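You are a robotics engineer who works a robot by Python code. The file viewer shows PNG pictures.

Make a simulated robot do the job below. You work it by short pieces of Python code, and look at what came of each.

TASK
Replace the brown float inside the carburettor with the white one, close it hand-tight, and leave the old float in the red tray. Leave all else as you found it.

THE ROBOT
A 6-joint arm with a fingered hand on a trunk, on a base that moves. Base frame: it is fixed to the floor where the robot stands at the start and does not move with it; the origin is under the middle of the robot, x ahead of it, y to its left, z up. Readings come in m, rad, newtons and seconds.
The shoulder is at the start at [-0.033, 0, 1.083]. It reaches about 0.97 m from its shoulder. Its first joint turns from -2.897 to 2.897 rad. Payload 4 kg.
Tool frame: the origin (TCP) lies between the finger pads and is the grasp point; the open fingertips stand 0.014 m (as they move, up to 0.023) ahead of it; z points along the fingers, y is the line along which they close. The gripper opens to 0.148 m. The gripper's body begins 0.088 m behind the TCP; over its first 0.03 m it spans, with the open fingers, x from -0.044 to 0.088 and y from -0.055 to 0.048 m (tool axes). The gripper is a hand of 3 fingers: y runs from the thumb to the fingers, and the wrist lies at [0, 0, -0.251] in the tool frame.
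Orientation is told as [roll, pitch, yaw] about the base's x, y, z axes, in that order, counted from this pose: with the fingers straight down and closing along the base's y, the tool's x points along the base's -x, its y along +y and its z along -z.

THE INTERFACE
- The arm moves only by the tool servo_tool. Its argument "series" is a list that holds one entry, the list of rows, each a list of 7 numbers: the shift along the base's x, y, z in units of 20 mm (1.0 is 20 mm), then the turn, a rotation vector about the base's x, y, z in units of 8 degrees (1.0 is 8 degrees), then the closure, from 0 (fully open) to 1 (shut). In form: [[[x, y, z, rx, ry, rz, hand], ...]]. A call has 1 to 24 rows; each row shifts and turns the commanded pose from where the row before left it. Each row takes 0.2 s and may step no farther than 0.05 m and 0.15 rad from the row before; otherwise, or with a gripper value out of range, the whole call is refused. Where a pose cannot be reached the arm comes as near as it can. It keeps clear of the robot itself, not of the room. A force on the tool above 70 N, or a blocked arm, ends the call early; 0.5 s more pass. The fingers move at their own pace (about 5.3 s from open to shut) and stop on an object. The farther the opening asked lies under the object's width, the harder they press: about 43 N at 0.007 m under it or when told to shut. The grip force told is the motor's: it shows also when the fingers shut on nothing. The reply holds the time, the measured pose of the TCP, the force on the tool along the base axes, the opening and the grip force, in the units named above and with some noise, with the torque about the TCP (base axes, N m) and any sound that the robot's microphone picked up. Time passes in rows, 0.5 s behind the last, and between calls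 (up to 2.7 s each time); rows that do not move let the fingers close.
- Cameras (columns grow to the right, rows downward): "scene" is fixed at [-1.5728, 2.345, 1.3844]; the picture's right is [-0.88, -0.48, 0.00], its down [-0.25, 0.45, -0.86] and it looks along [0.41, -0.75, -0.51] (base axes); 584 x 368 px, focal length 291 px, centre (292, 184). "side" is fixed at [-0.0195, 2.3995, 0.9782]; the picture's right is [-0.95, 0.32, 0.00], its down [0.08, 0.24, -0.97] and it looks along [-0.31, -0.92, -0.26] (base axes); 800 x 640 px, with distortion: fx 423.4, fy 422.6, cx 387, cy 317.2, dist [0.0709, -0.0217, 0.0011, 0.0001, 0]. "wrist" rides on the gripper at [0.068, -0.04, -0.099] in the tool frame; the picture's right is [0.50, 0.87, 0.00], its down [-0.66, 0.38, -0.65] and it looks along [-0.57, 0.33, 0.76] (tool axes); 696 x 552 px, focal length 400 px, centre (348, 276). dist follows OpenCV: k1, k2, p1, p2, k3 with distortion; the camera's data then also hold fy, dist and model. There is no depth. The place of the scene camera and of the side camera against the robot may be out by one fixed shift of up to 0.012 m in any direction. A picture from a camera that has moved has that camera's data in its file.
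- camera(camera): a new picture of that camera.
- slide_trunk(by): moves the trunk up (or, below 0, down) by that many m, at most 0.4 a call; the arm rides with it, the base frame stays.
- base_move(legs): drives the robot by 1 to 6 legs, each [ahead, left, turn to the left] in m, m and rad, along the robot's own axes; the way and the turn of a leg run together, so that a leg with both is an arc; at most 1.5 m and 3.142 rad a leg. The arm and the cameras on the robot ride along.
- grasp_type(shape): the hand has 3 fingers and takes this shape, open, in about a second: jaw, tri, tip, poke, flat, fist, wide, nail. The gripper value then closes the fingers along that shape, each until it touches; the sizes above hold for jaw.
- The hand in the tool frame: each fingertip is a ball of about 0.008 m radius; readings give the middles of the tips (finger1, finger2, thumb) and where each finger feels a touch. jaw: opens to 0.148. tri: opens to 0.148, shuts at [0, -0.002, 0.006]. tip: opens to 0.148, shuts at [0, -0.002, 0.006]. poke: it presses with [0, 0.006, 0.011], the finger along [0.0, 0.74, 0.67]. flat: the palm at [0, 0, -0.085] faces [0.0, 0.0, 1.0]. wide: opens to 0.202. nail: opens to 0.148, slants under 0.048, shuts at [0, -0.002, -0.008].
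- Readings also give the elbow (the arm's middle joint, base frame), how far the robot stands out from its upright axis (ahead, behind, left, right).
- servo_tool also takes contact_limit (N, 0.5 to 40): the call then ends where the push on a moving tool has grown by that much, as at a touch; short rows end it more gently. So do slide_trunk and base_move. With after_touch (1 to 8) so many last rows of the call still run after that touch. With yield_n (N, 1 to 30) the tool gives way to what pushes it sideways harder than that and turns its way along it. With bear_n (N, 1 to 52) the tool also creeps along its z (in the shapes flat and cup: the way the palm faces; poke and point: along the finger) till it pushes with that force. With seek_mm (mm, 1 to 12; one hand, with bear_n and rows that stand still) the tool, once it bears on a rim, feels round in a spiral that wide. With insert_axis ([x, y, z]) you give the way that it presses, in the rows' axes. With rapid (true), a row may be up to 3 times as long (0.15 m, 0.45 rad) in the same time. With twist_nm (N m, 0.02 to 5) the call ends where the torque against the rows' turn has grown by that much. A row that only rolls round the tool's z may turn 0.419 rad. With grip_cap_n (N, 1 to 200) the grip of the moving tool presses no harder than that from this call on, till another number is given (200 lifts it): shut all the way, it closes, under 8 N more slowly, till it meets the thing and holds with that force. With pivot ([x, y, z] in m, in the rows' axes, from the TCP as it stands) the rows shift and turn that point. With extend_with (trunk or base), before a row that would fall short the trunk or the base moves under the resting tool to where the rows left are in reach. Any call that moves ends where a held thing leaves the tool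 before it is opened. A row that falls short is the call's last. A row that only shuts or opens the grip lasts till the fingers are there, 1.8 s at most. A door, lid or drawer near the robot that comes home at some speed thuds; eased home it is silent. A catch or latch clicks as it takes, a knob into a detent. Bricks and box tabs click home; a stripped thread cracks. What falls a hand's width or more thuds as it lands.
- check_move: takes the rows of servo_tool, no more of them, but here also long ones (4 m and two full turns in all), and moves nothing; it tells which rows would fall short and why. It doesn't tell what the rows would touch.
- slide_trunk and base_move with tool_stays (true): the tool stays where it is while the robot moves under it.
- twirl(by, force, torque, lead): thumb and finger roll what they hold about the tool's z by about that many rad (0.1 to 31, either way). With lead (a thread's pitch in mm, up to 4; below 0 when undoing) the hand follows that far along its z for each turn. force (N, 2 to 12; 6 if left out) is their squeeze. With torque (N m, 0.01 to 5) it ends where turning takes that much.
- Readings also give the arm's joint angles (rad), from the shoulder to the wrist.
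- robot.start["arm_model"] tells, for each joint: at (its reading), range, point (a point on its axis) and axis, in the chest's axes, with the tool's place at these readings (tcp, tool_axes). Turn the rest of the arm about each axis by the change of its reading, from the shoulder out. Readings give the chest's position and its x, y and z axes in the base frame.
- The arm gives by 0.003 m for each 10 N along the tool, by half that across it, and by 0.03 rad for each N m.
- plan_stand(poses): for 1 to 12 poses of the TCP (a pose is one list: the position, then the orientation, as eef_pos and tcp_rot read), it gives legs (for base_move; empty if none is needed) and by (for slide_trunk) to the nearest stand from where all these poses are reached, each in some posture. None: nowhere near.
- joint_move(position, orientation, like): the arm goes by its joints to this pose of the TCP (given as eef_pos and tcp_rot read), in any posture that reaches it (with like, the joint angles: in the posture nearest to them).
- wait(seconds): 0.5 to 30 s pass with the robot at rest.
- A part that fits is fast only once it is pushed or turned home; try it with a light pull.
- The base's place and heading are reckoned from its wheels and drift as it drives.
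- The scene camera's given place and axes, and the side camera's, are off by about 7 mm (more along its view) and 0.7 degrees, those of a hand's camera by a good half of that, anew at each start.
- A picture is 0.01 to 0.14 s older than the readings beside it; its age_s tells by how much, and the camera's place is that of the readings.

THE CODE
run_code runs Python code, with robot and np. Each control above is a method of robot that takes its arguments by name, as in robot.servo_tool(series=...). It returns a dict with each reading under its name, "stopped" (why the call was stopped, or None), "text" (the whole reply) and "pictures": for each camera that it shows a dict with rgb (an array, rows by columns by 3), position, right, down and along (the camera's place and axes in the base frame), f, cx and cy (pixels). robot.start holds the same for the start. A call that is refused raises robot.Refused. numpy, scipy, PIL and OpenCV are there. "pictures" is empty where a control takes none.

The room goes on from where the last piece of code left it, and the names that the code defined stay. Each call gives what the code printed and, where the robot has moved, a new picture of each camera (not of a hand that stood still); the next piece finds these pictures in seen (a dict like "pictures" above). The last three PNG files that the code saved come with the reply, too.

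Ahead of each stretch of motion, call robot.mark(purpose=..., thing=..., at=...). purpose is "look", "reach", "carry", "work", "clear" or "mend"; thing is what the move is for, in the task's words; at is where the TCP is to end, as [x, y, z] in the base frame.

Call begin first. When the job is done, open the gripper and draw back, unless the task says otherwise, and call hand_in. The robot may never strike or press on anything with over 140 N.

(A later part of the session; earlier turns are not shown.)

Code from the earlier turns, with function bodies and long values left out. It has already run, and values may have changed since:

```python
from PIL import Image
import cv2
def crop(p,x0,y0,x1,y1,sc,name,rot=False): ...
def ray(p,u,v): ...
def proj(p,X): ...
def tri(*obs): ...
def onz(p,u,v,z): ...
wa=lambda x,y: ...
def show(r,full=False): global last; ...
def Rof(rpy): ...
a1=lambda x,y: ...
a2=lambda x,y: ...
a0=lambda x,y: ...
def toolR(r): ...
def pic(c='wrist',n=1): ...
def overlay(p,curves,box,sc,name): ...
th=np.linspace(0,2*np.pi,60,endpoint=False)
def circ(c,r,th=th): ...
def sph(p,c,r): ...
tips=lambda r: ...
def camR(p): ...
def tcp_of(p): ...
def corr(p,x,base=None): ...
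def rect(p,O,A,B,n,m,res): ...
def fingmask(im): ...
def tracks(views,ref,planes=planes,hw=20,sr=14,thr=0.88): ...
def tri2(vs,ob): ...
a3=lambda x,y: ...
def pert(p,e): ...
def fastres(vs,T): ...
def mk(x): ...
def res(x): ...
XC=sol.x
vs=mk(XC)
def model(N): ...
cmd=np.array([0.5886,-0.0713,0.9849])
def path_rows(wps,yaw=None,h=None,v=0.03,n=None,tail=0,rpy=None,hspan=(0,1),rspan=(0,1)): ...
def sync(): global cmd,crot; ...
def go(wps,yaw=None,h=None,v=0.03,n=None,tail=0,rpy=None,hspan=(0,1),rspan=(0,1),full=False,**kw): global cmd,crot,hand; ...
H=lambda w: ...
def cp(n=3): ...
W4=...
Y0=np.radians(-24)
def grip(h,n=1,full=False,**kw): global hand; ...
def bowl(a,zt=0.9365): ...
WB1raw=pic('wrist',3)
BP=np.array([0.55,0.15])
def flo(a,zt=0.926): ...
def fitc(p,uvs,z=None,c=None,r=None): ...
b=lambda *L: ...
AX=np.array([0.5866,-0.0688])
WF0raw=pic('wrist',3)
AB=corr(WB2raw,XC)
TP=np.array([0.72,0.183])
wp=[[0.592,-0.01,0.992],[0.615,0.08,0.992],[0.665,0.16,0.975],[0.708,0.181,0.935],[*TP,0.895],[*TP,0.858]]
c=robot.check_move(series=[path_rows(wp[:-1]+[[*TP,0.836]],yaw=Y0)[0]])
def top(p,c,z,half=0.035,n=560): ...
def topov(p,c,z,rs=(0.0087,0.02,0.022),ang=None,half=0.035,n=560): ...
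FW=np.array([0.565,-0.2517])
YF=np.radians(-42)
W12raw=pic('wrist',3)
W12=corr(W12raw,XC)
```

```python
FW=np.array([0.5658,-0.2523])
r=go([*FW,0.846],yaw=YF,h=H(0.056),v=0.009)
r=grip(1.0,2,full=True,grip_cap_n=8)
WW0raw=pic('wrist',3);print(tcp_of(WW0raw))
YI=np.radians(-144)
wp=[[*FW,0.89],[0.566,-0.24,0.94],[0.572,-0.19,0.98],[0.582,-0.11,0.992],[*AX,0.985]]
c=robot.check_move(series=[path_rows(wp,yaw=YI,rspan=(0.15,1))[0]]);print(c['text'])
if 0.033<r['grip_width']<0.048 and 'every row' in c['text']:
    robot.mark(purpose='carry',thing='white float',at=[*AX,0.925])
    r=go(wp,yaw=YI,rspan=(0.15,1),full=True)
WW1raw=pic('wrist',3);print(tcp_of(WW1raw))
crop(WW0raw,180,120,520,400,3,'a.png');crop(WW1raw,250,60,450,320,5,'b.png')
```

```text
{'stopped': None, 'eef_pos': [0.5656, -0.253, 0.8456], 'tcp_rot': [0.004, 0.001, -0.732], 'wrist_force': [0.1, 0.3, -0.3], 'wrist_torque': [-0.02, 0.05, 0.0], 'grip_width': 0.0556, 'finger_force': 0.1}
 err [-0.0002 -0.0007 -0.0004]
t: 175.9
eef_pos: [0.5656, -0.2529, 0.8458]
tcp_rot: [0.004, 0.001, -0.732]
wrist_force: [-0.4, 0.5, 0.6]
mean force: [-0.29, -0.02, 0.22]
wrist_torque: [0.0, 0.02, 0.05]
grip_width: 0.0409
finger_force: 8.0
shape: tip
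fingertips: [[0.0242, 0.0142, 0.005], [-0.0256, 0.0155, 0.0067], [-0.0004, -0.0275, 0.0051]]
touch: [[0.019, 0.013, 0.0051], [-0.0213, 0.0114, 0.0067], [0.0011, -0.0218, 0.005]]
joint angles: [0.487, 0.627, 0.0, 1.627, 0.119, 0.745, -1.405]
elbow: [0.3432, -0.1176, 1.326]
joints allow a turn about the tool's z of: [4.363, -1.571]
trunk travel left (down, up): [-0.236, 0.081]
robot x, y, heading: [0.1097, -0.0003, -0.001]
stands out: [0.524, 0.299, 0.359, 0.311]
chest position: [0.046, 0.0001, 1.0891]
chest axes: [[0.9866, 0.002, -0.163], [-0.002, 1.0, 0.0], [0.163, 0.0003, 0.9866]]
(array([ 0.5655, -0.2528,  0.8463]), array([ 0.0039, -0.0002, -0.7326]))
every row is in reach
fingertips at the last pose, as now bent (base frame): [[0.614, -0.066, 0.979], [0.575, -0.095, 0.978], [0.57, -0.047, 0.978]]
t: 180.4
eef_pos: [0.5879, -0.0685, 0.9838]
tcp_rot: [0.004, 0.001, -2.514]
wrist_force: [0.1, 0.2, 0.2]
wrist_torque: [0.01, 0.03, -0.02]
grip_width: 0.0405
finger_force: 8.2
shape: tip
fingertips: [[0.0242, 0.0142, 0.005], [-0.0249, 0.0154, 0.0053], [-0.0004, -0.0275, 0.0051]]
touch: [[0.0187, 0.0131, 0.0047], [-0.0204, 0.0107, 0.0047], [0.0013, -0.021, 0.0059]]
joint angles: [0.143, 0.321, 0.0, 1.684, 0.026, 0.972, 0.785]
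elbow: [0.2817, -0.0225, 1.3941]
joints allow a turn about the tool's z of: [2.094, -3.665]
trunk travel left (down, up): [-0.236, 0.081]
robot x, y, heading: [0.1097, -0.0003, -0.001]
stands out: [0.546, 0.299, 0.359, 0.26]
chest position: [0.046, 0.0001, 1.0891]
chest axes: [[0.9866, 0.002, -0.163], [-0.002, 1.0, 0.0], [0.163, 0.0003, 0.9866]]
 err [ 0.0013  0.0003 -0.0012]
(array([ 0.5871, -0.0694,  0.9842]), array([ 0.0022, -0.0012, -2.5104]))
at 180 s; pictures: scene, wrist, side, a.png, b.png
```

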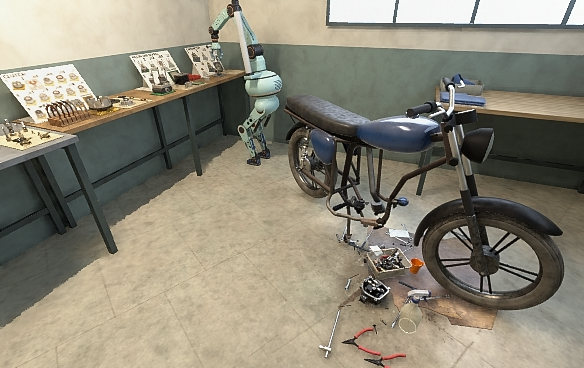

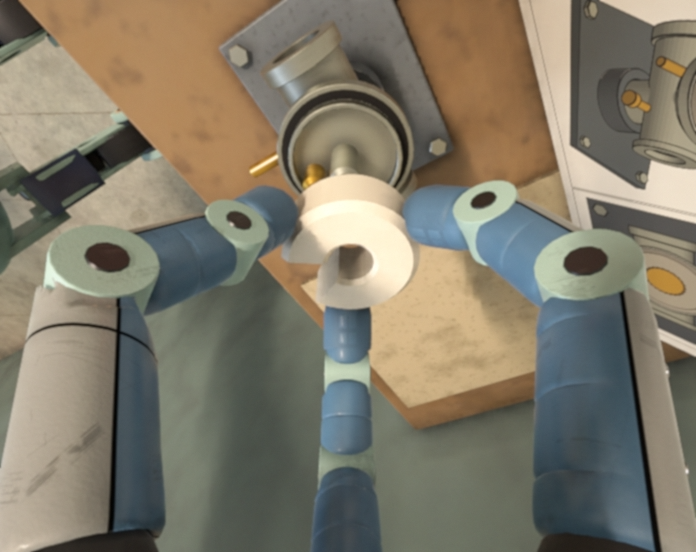

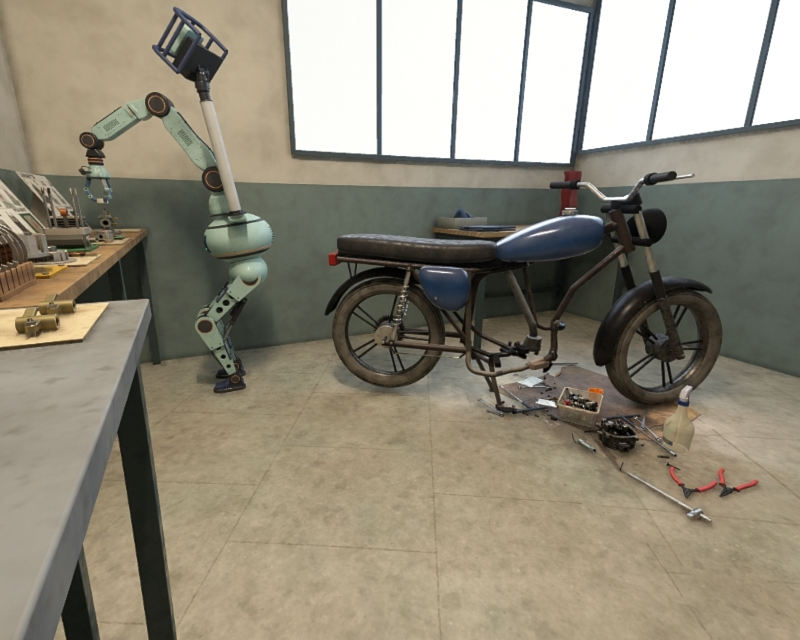

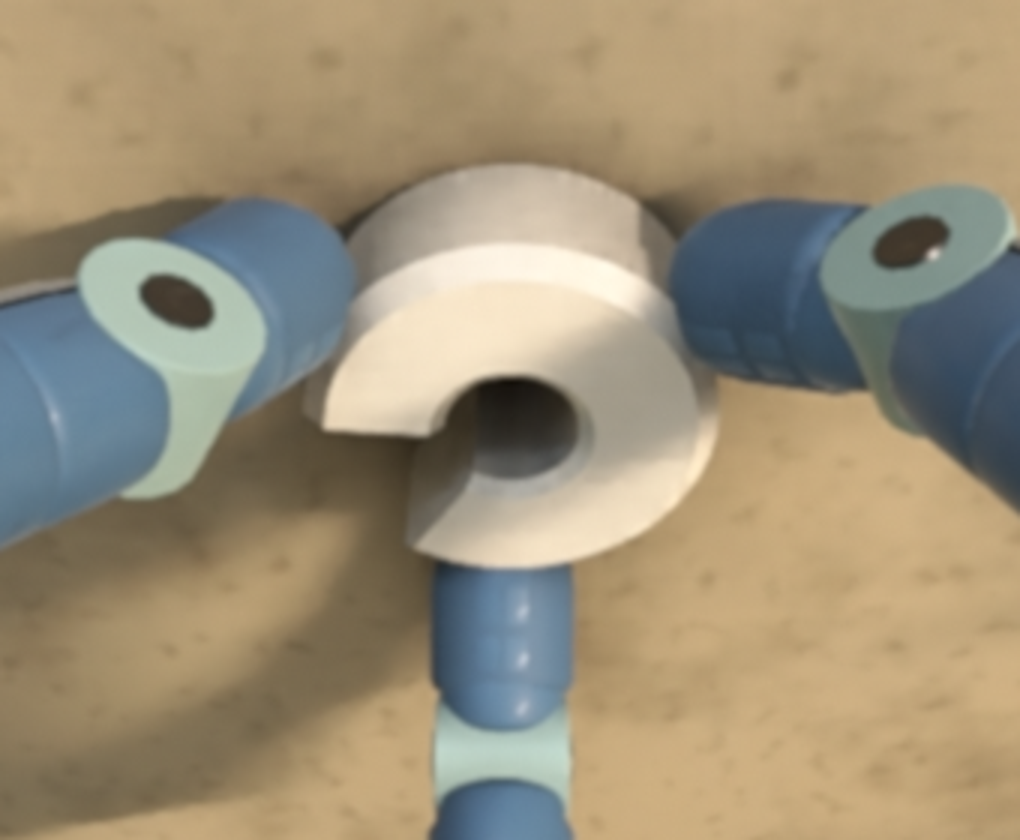

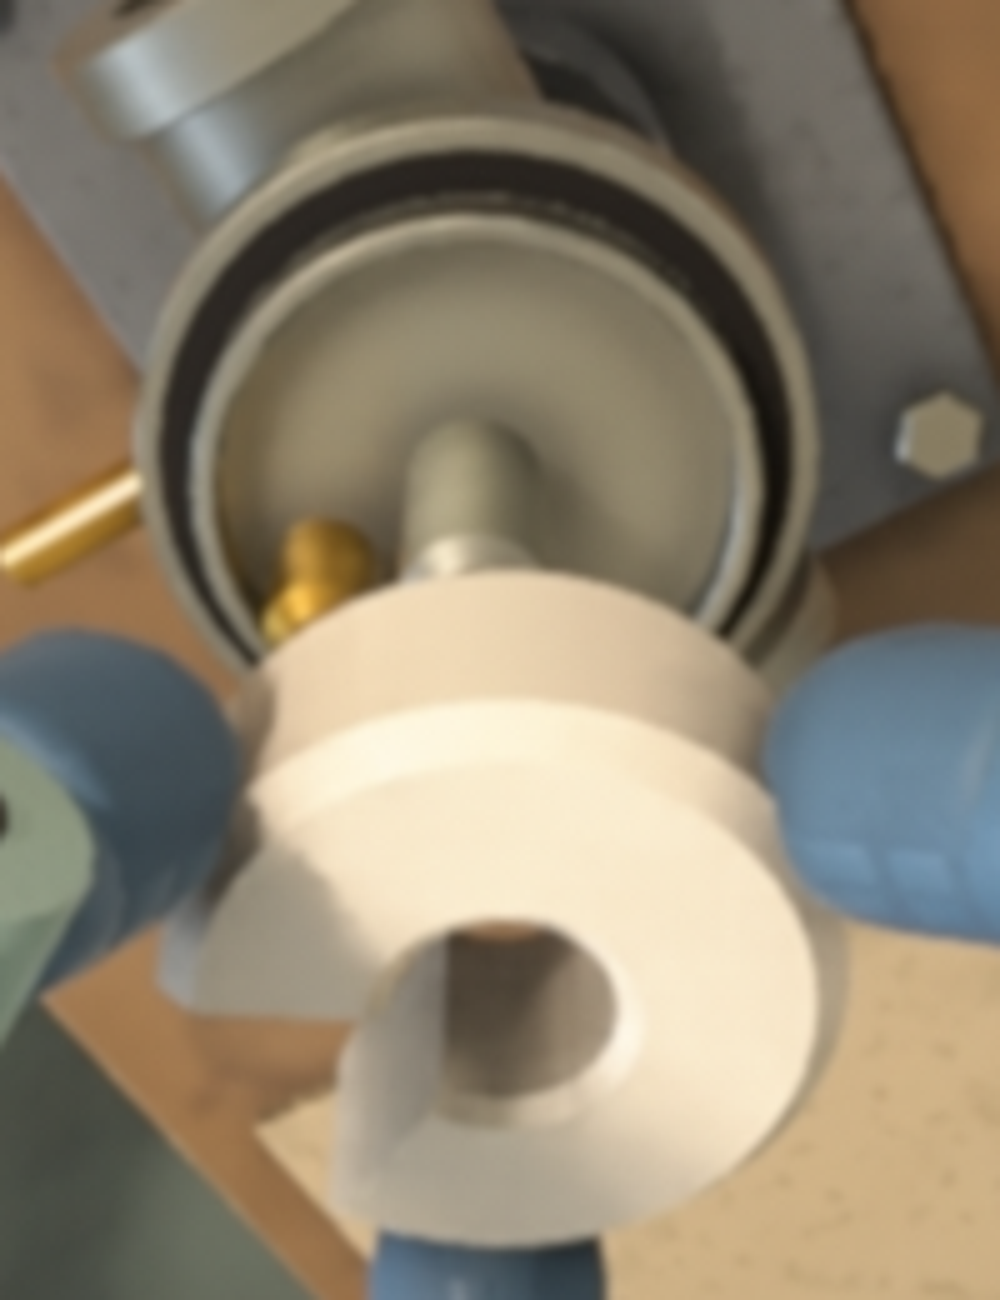

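```python
WW1=corr(WW1raw,XC)
b=lambda *L:[(250+x/5,60+y/5) for x,y in L]
gp=b((475,150),(160,455),(793,455),(250,245),(700,240),(215,615),(745,612))
g,e=fitc(WW1,gp,z=0.9055);print('gasket',g,e,fitc(WW1,gp,r=0.0295))
ft=b((505,757),(818,1005),(505,1248),(195,1005),(342,1208),(740,1165),(700,815),(300,825))
for z in (0.984,0.985,0.986): print('float top',fitc(WW1,ft,z=z))
WW0=corr(WW0raw,XC);b0=lambda *L:[(180+x/3,120+y/3) for x,y in L]
for z in (0.846,0.847): print('on mat',fitc(WW0,b0((512,280),(699,425),(512,568),(326,428),(412,546),(640,320)),z=z))
WF0=corr(WF0raw,XC)
print('old: gasket',fitc(WF0,b0((503,73),(280,188),(730,195),(380,105),(630,105)),z=0.9055), 'stud',fitc(WF0,b0((454,570),(542,570),(498,604)),z=0.947,r=0.0042))
f,_=fitc(WW1,ft,z=0.9845)
Image.fromarray(np.hstack([topov(WW1,g[:2],0.9055,rs=(0.007,0.0295),ang=[186],n=700),topov(WW1,f[:2],0.9845,rs=(0.009,0.0195),ang=[158,214],n=700)])).save('a.png')
```

```text
gasket [ 0.5864 -0.0696  0.9055  0.0294] 0.00022 (array([ 0.5862, -0.07  ,  0.9047,  0.0295]), 0.00022)
float top (array([ 0.5879, -0.0717,  0.984 ,  0.0201]), 0.00031)
float top (array([ 0.5882, -0.071 ,  0.985 ,  0.0199]), 0.00031)
float top (array([ 0.5885, -0.0702,  0.986 ,  0.0197]), 0.00031)
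on mat (array([ 0.5679, -0.2518,  0.846 ,  0.02  ]), 9e-05)
on mat (array([ 0.5671, -0.2517,  0.847 ,  0.0198]), 9e-05)
old: gasket (array([ 0.5846, -0.0691,  0.9055,  0.0289]), 0.00024) stud (array([ 0.584 , -0.0696,  0.947 ,  0.0042]), 0.00027)
at 180 s; pictures: a.png
```

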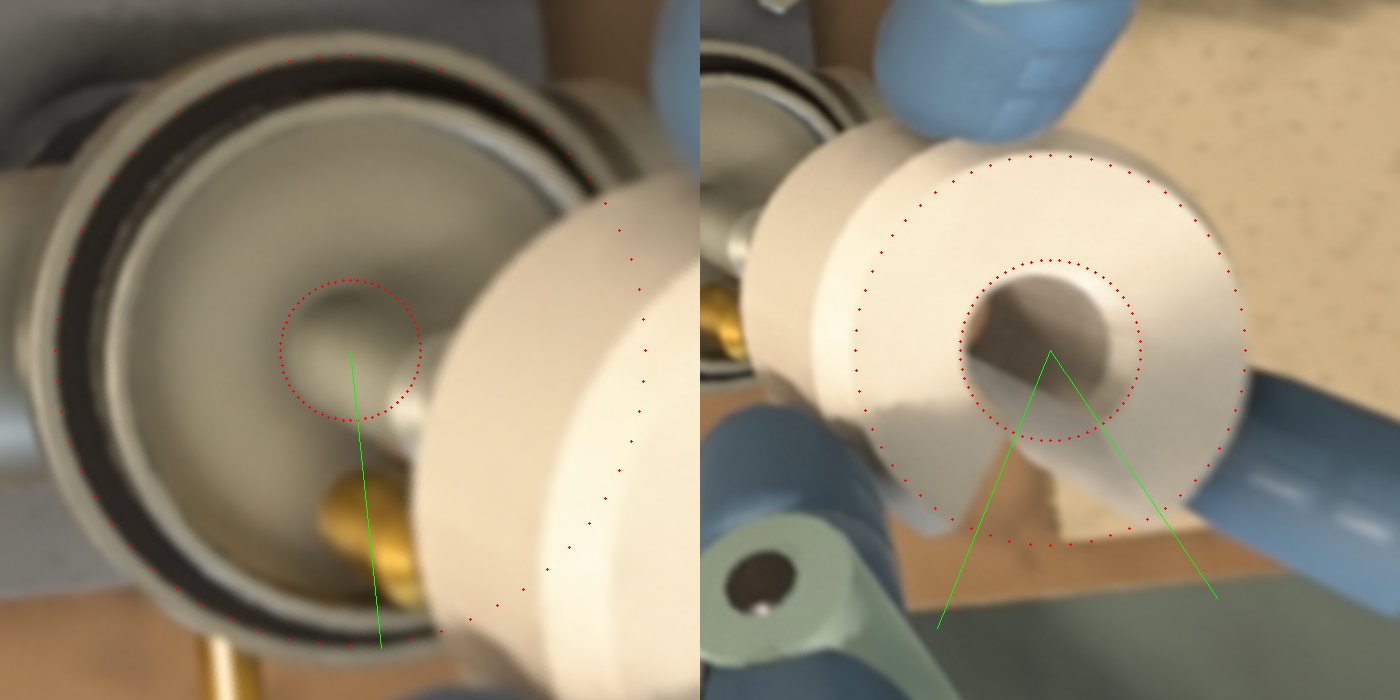

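```python
IX=cmd[:2]+[-0.0018,0.001]
r=go([[*IX,0.975],[*IX,0.953]],yaw=YI,v=0.006,contact_limit=3)
WW2raw=pic('wrist',3);print(tcp_of(WW2raw));WW2=corr(WW2raw,XC)
crop(WW2,250,60,450,320,5,'b.png')
```

```text
{'stopped': None, 'eef_pos': [0.5844, -0.0669, 0.953], 'tcp_rot': [0.003, 0.0, -2.507], 'wrist_force': [-0.4, 0.4, 0.2], 'wrist_torque': [0.0, -0.01, -0.01], 'grip_width': 0.0405, 'finger_force': 7.5}
 err [-0.0004  0.0009  0.    ]
(array([ 0.5853, -0.0671,  0.9513]), array([ 0.0008,  0.0002, -2.5076]))
at 182 s; pictures: scene, wrist, side, b.png
```

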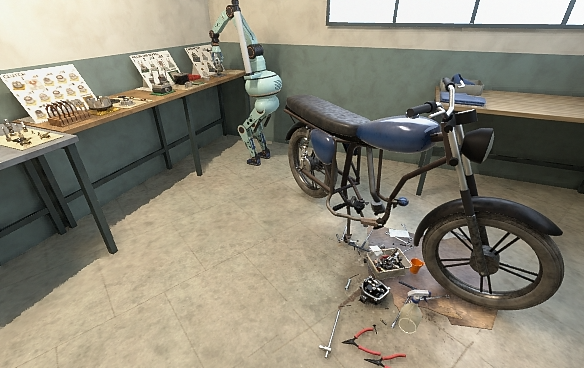

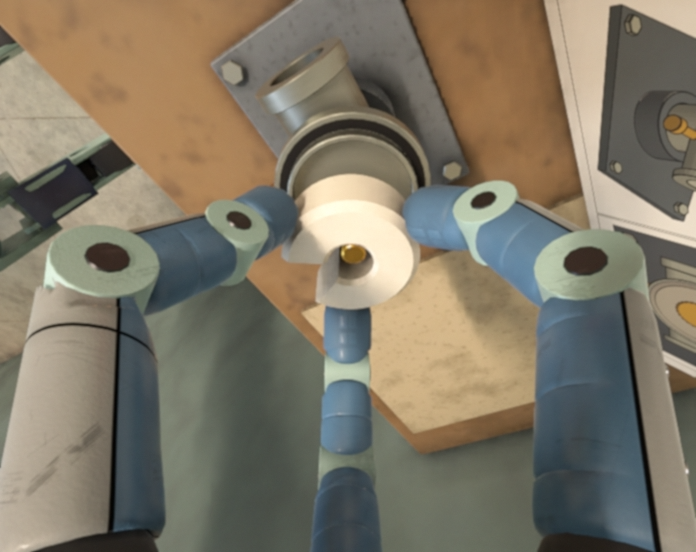

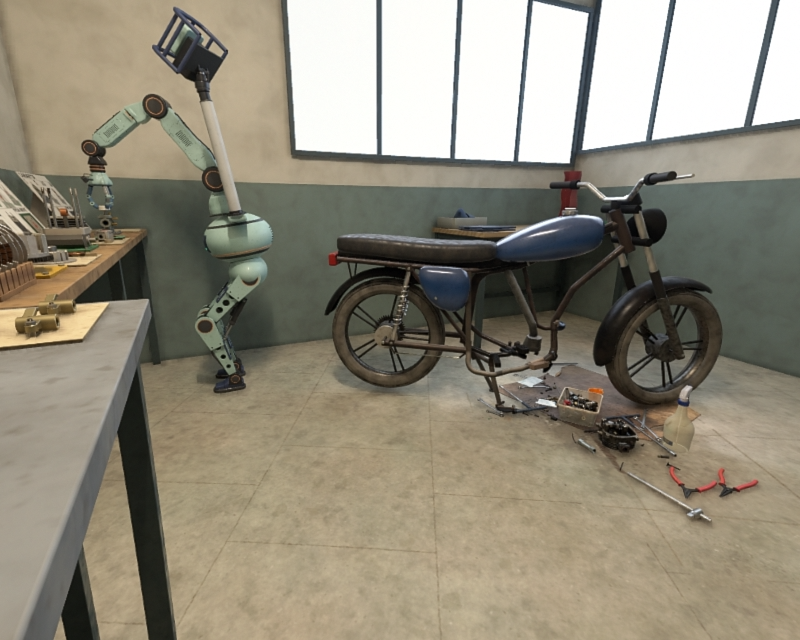

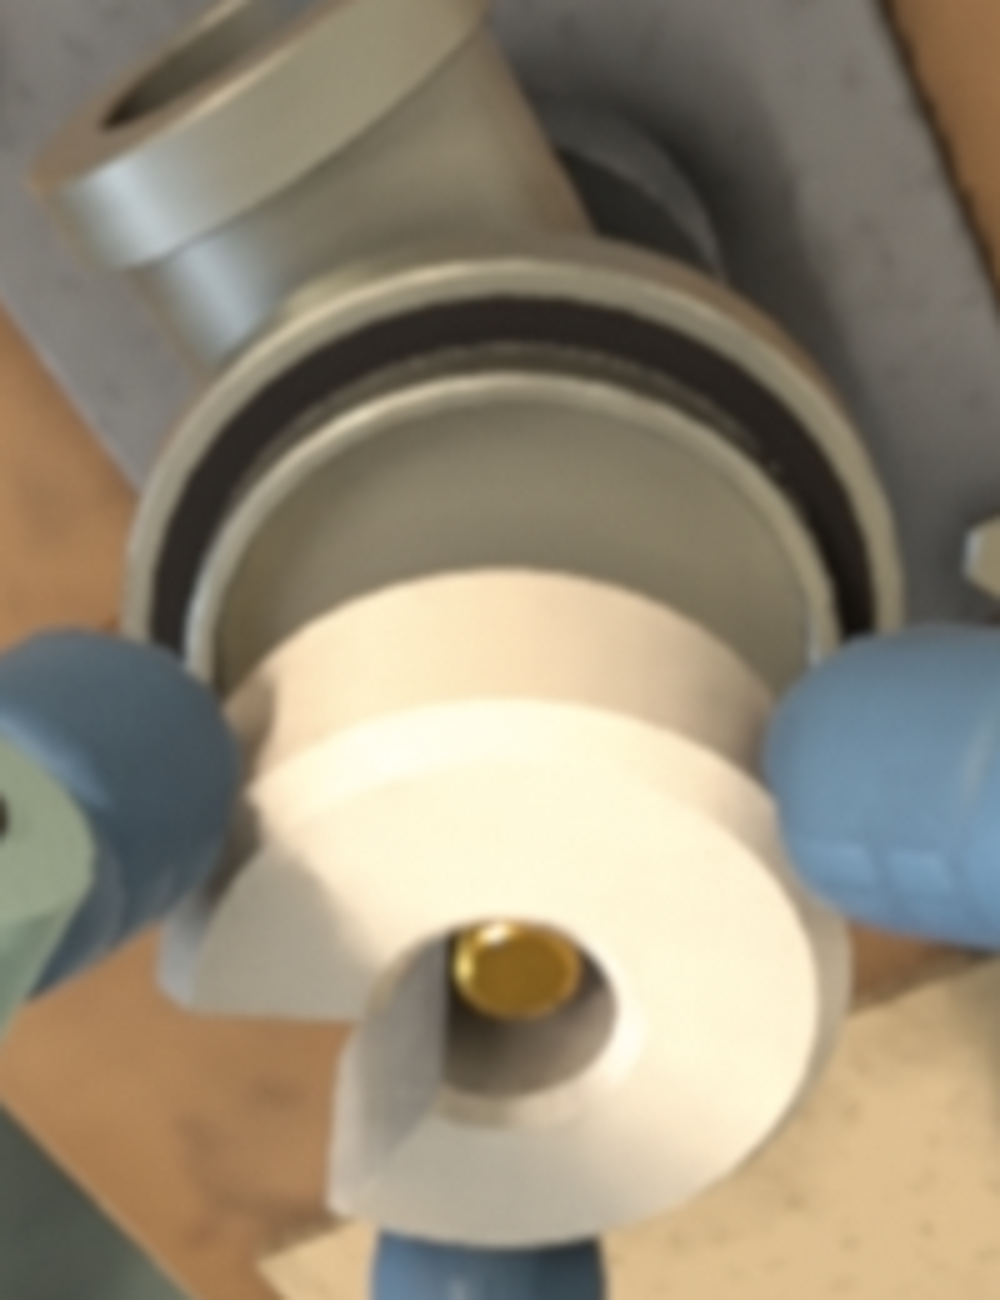

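```python
IX=IX+[0.0005,-0.0007]
r=go([[*IX,0.950],[*IX,0.921]],yaw=YI,n=16,contact_limit=4,full=True)
WW3raw=pic('wrist',3);print(tcp_of(WW3raw));WW3=corr(WW3raw,XC)
crop(WW3,250,90,450,350,5,'b.png')
```

```text
t: 186.0
eef_pos: [0.5842, -0.0692, 0.9243]
tcp_rot: [0.002, -0.001, -2.509]
wrist_force: [0.0, 0.2, 0.1]
wrist_torque: [-0.02, 0.02, 0.0]
grip_width: 0.041
finger_force: 8.0
shape: tip
fingertips: [[0.0242, 0.0142, 0.005], [-0.0249, 0.0154, 0.0053], [-0.0004, -0.0275, 0.0051]]
touch: [[0.0193, 0.0116, 0.0053], [-0.0199, 0.0121, 0.005], [0.0006, -0.0213, 0.0063]]
joint angles: [0.141, 0.4, 0.0, 1.749, 0.03, 0.829, 0.782]
elbow: [0.3047, -0.0243, 1.3792]
joints allow a turn about the tool's z of: [2.094, -3.665]
trunk travel left (down, up): [-0.236, 0.081]
robot x, y, heading: [0.1097, -0.0003, -0.001]
stands out: [0.543, 0.299, 0.359, 0.26]
chest position: [0.046, 0.0001, 1.0891]
chest axes: [[0.9866, 0.002, -0.163], [-0.002, 1.0, 0.0], [0.163, 0.0003, 0.9866]]
stopped in row 15: the force on the tool changed by as much as was asked; the commanded pose now lies on the row's line, as far along as the tool got
sync [ 0.5845 -0.0691  0.924 ] [ 0.0019 -0.001  -2.5088]
(array([ 0.5849, -0.0691,  0.9237]), array([ 0.0018, -0.0009, -2.5085]))
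at 186 s; pictures: scene, wrist, side, b.png
```

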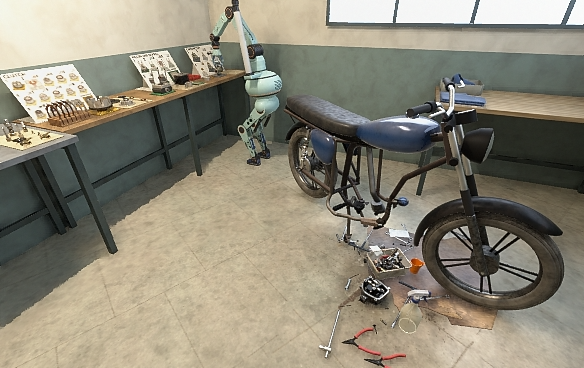

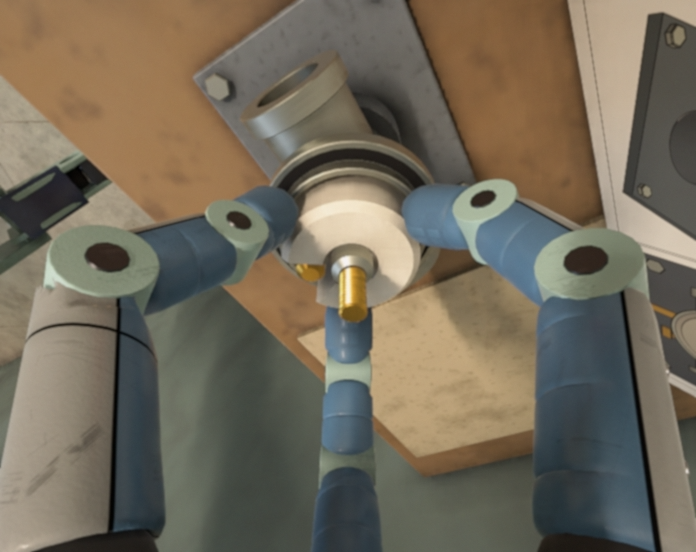

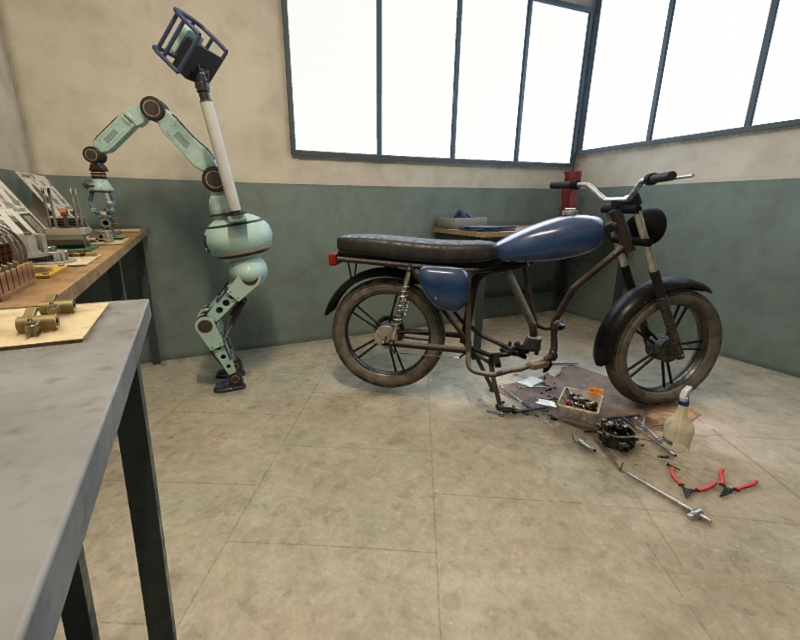

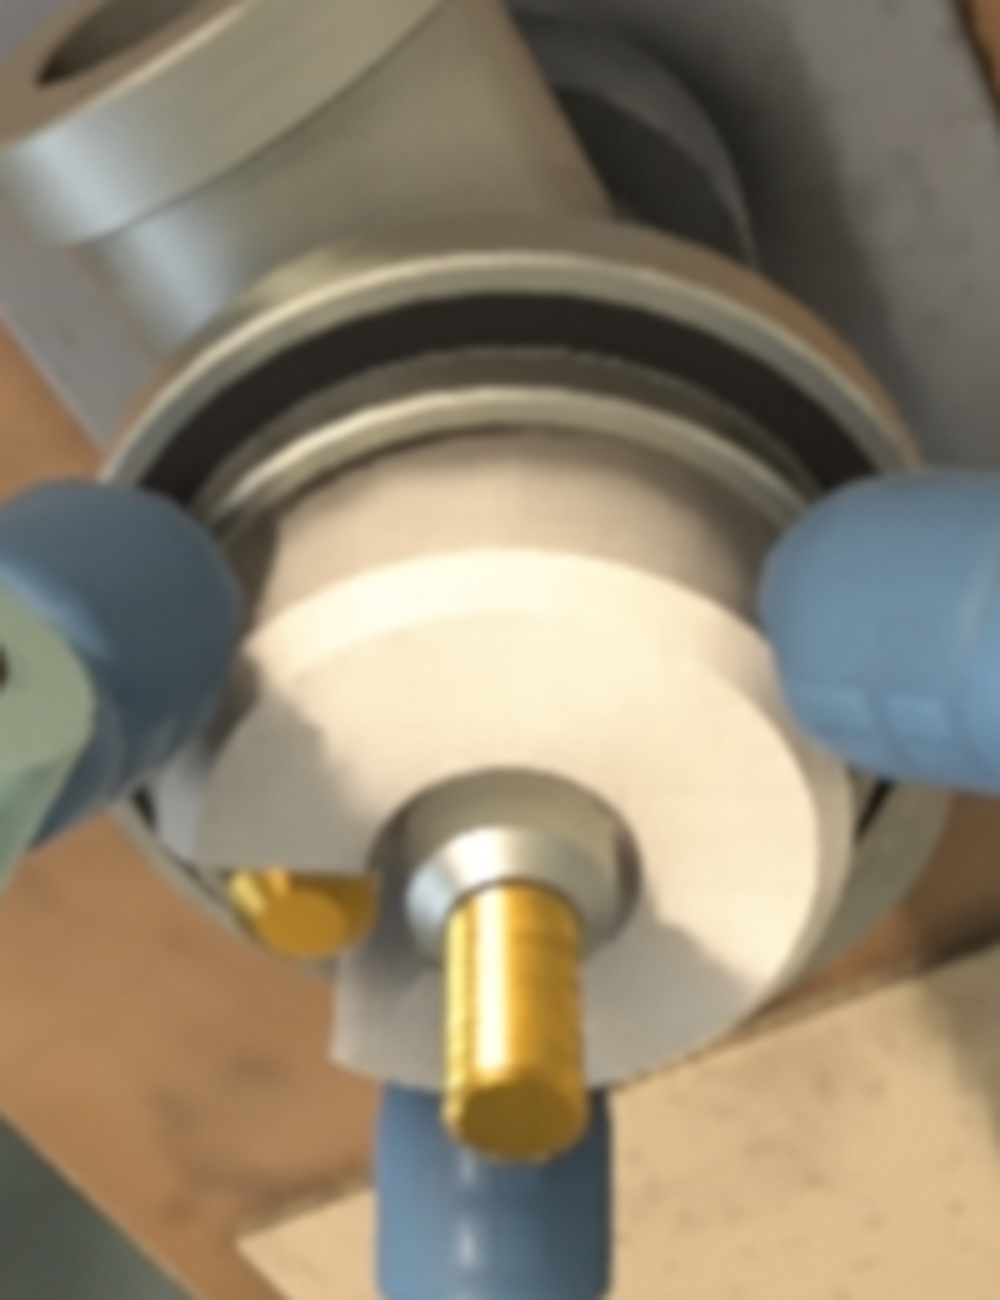

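```python
cmd[:2]=(cmd[:2]+IX)/2;crot=np.array([0.002,-0.0005,-2.511])
robot.mark(purpose='clear',thing='white float',at=[*AX,0.975])
grip(H(0.058))
WW4raw=pic('wrist',2);crop(WW4raw,250,90,450,350,4,'b.png')
robot.mark(purpose='reach',thing='float bowl of the carburettor',at=[*BP,0.845])
r=go([[*cmd[:2],0.972],[0.583,-0.045,0.99],[0.572,0.04,0.985],[0.556,0.125,0.94],[*BP,0.885]],yaw=Y0,h=H(0.078),rspan=(0.12,1),full=True)
W13raw=pic('wrist',3);W13=corr(W13raw,XC)
Image.fromarray(topov(W13,BP,0.853,rs=(0.0045,0.026),half=0.04,n=800)).save('a.png')
```

```text
{'stopped': None, 'eef_pos': [0.5843, -0.0692, 0.9239], 'tcp_rot': [0.001, 0.0, -2.508], 'wrist_force': [-0.4, 0.4, 0.3], 'wrist_torque': [0.01, 0.0, 0.0], 'grip_width': 0.0576, 'finger_force': 0.2}
t: 192.1
eef_pos: [0.5492, 0.1513, 0.8851]
tcp_rot: [-0.005, 0.001, -0.42]
wrist_force: [-0.5, -0.3, 0.2]
wrist_torque: [-0.02, 0.01, -0.01]
grip_width: 0.0767
finger_force: 0.1
shape: tip
fingertips: [[0.0402, 0.0228, 0.005], [-0.0403, 0.0247, 0.0072], [-0.0005, -0.0451, 0.0053]]
joint angles: [-0.318, 0.442, 0.0, 1.827, -0.082, 0.723, -0.775]
elbow: [0.3114, 0.0645, 1.3713]
joints allow a turn about the tool's z of: [3.665, -2.094]
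trunk travel left (down, up): [-0.236, 0.081]
robot x, y, heading: [0.1097, -0.0003, -0.001]
stands out: [0.519, 0.299, 0.359, 0.26]
chest position: [0.0462, 0.0002, 1.0891]
chest axes: [[0.9866, 0.002, -0.1632], [-0.002, 1.0, -0.0001], [0.1632, 0.0004, 0.9866]]
 err [-0.0008  0.0013  0.0001]
at 192 s; pictures: scene, wrist, side, b.png, a.png
```

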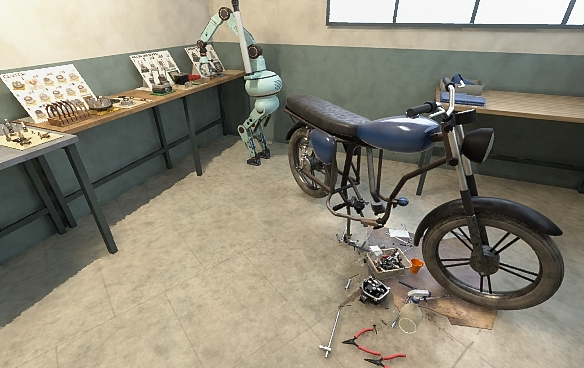

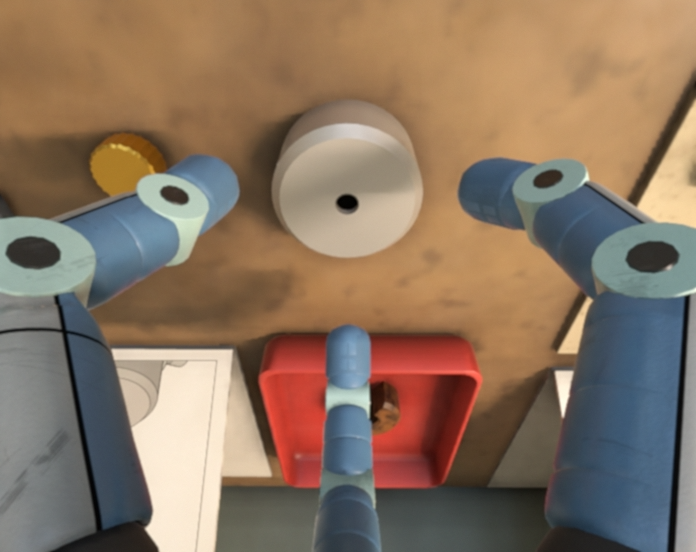

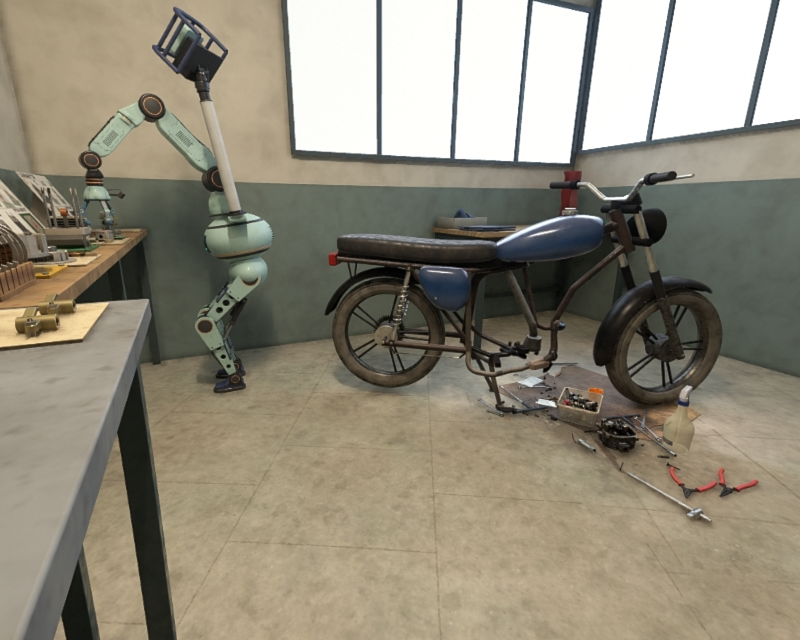

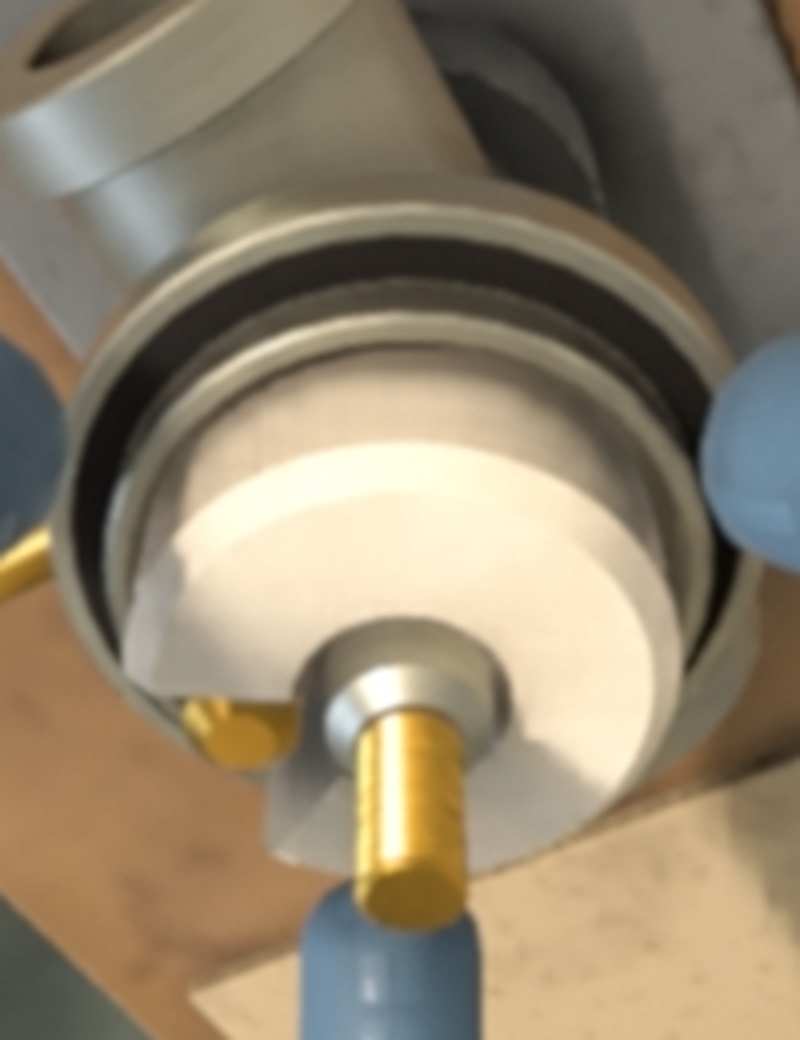

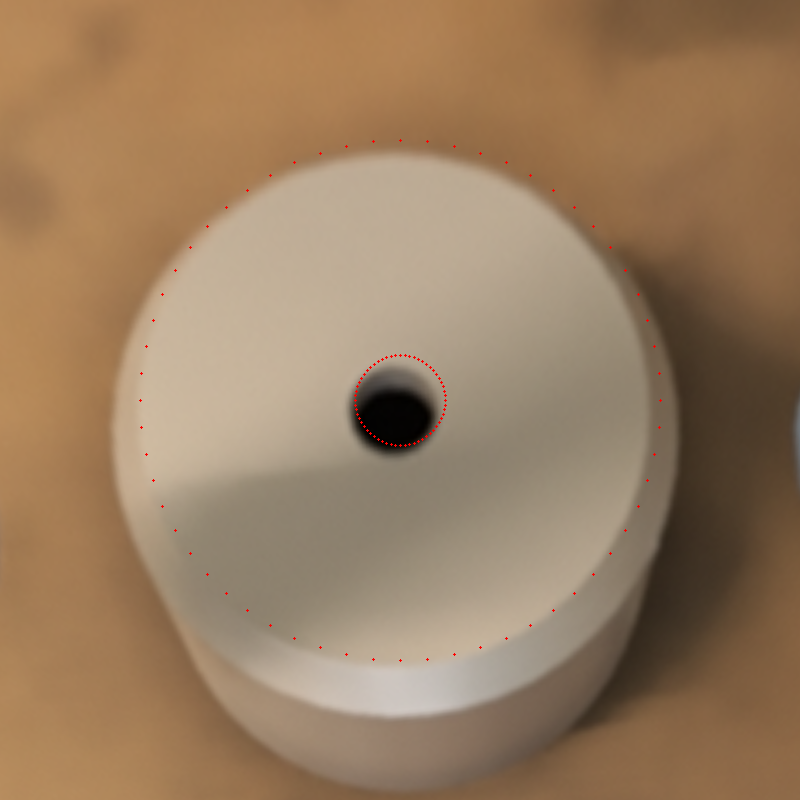

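```python
cmd+=[-0.0004,0.0005,0];crot=np.array([-0.002,0.0005,Y0])
r=go([*BP,0.8445],yaw=Y0,h=H(0.072),v=0.009)
r=grip(1.0,2,full=True,grip_cap_n=12)
if 0.045<r['grip_width']<0.065:
    robot.mark(purpose='carry',thing='float bowl of the carburettor',at=[*AX,0.928])
    r=go([[*BP,0.885],[0.555,0.13,0.935],[0.568,0.06,0.983],[0.582,-0.03,0.997],[*AX,0.99]],yaw=Y0,full=True)
WB3raw=pic('wrist',3);print(tcp_of(WB3raw));WB3=corr(WB3raw,XC)
crop(WB3,240,60,460,350,4.5,'a.png');crop(WB1raw,240,60,460,350,4.5,'b.png')
```

```text
{'stopped': None, 'eef_pos': [0.5504, 0.1522, 0.8441], 'tcp_rot': [0.001, -0.004, -0.419], 'wrist_force': [0.9, -1.2, -1.0], 'wrist_torque': [0.0, -0.01, 0.0], 'grip_width': 0.0726, 'finger_force': 0.1}
 err [ 0.0004  0.0022 -0.0004]
t: 195.4
eef_pos: [0.5503, 0.1522, 0.844]
tcp_rot: [0.001, -0.004, -0.419]
wrist_force: [0.4, 0.1, -0.2]
mean force: [0.05, -0.04, 0.09]
wrist_torque: [-0.02, -0.01, 0.0]
grip_width: 0.0542
finger_force: 12.4
shape: tip
fingertips: [[0.0309, 0.0182, 0.0063], [-0.0297, 0.0183, 0.0059], [-0.0005, -0.0349, 0.0061]]
touch: [[0.0265, 0.015, 0.0065], [-0.0249, 0.0164, 0.0058], [0.0003, -0.0273, 0.0059]]
joint angles: [-0.312, 0.517, 0.0, 1.841, -0.087, 0.627, -0.771]
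elbow: [0.3317, 0.0672, 1.3537]
joints allow a turn about the tool's z of: [3.665, -2.094]
trunk travel left (down, up): [-0.236, 0.081]
robot x, y, heading: [0.1097, -0.0003, -0.001]
stands out: [0.514, 0.299, 0.359, 0.26]
chest position: [0.0461, 0.0001, 1.0891]
chest axes: [[0.9866, 0.002, -0.1631], [-0.002, 1.0, 0.0], [0.1631, 0.0003, 0.9866]]
t: 198.9
eef_pos: [0.5866, -0.0697, 0.9898]
tcp_rot: [0.003, -0.005, -0.419]
wrist_force: [0.6, 0.0, -1.3]
wrist_torque: [-0.01, -0.03, 0.0]
grip_width: 0.0542
finger_force: 11.5
shape: tip
fingertips: [[0.0313, 0.0184, 0.0051], [-0.0297, 0.0183, 0.0059], [-0.0005, -0.0349, 0.0061]]
touch: [[0.0253, 0.0158, 0.0058], [-0.0257, 0.0163, 0.006], [-0.0001, -0.0273, 0.0059]]
joint angles: [0.147, 0.312, 0.0, 1.677, 0.031, 0.988, -1.309]
elbow: [0.2818, -0.0243, 1.4015]
joints allow a turn about the tool's z of: [4.189, -1.571]
trunk travel left (down, up): [-0.236, 0.081]
robot x, y, heading: [0.1097, -0.0003, -0.001]
stands out: [0.55, 0.299, 0.359, 0.26]
chest position: [0.046, 0.0001, 1.0891]
chest axes: [[0.9866, 0.002, -0.163], [-0.0021, 1.0, 0.0], [0.163, 0.0003, 0.9866]]
 err [ 0.     -0.0009 -0.0002]
(array([ 0.5873, -0.0695,  0.9909]), array([ 0.0016, -0.0015, -0.4201]))
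at 199 s; pictures: scene, wrist, side, a.png, b.png
```

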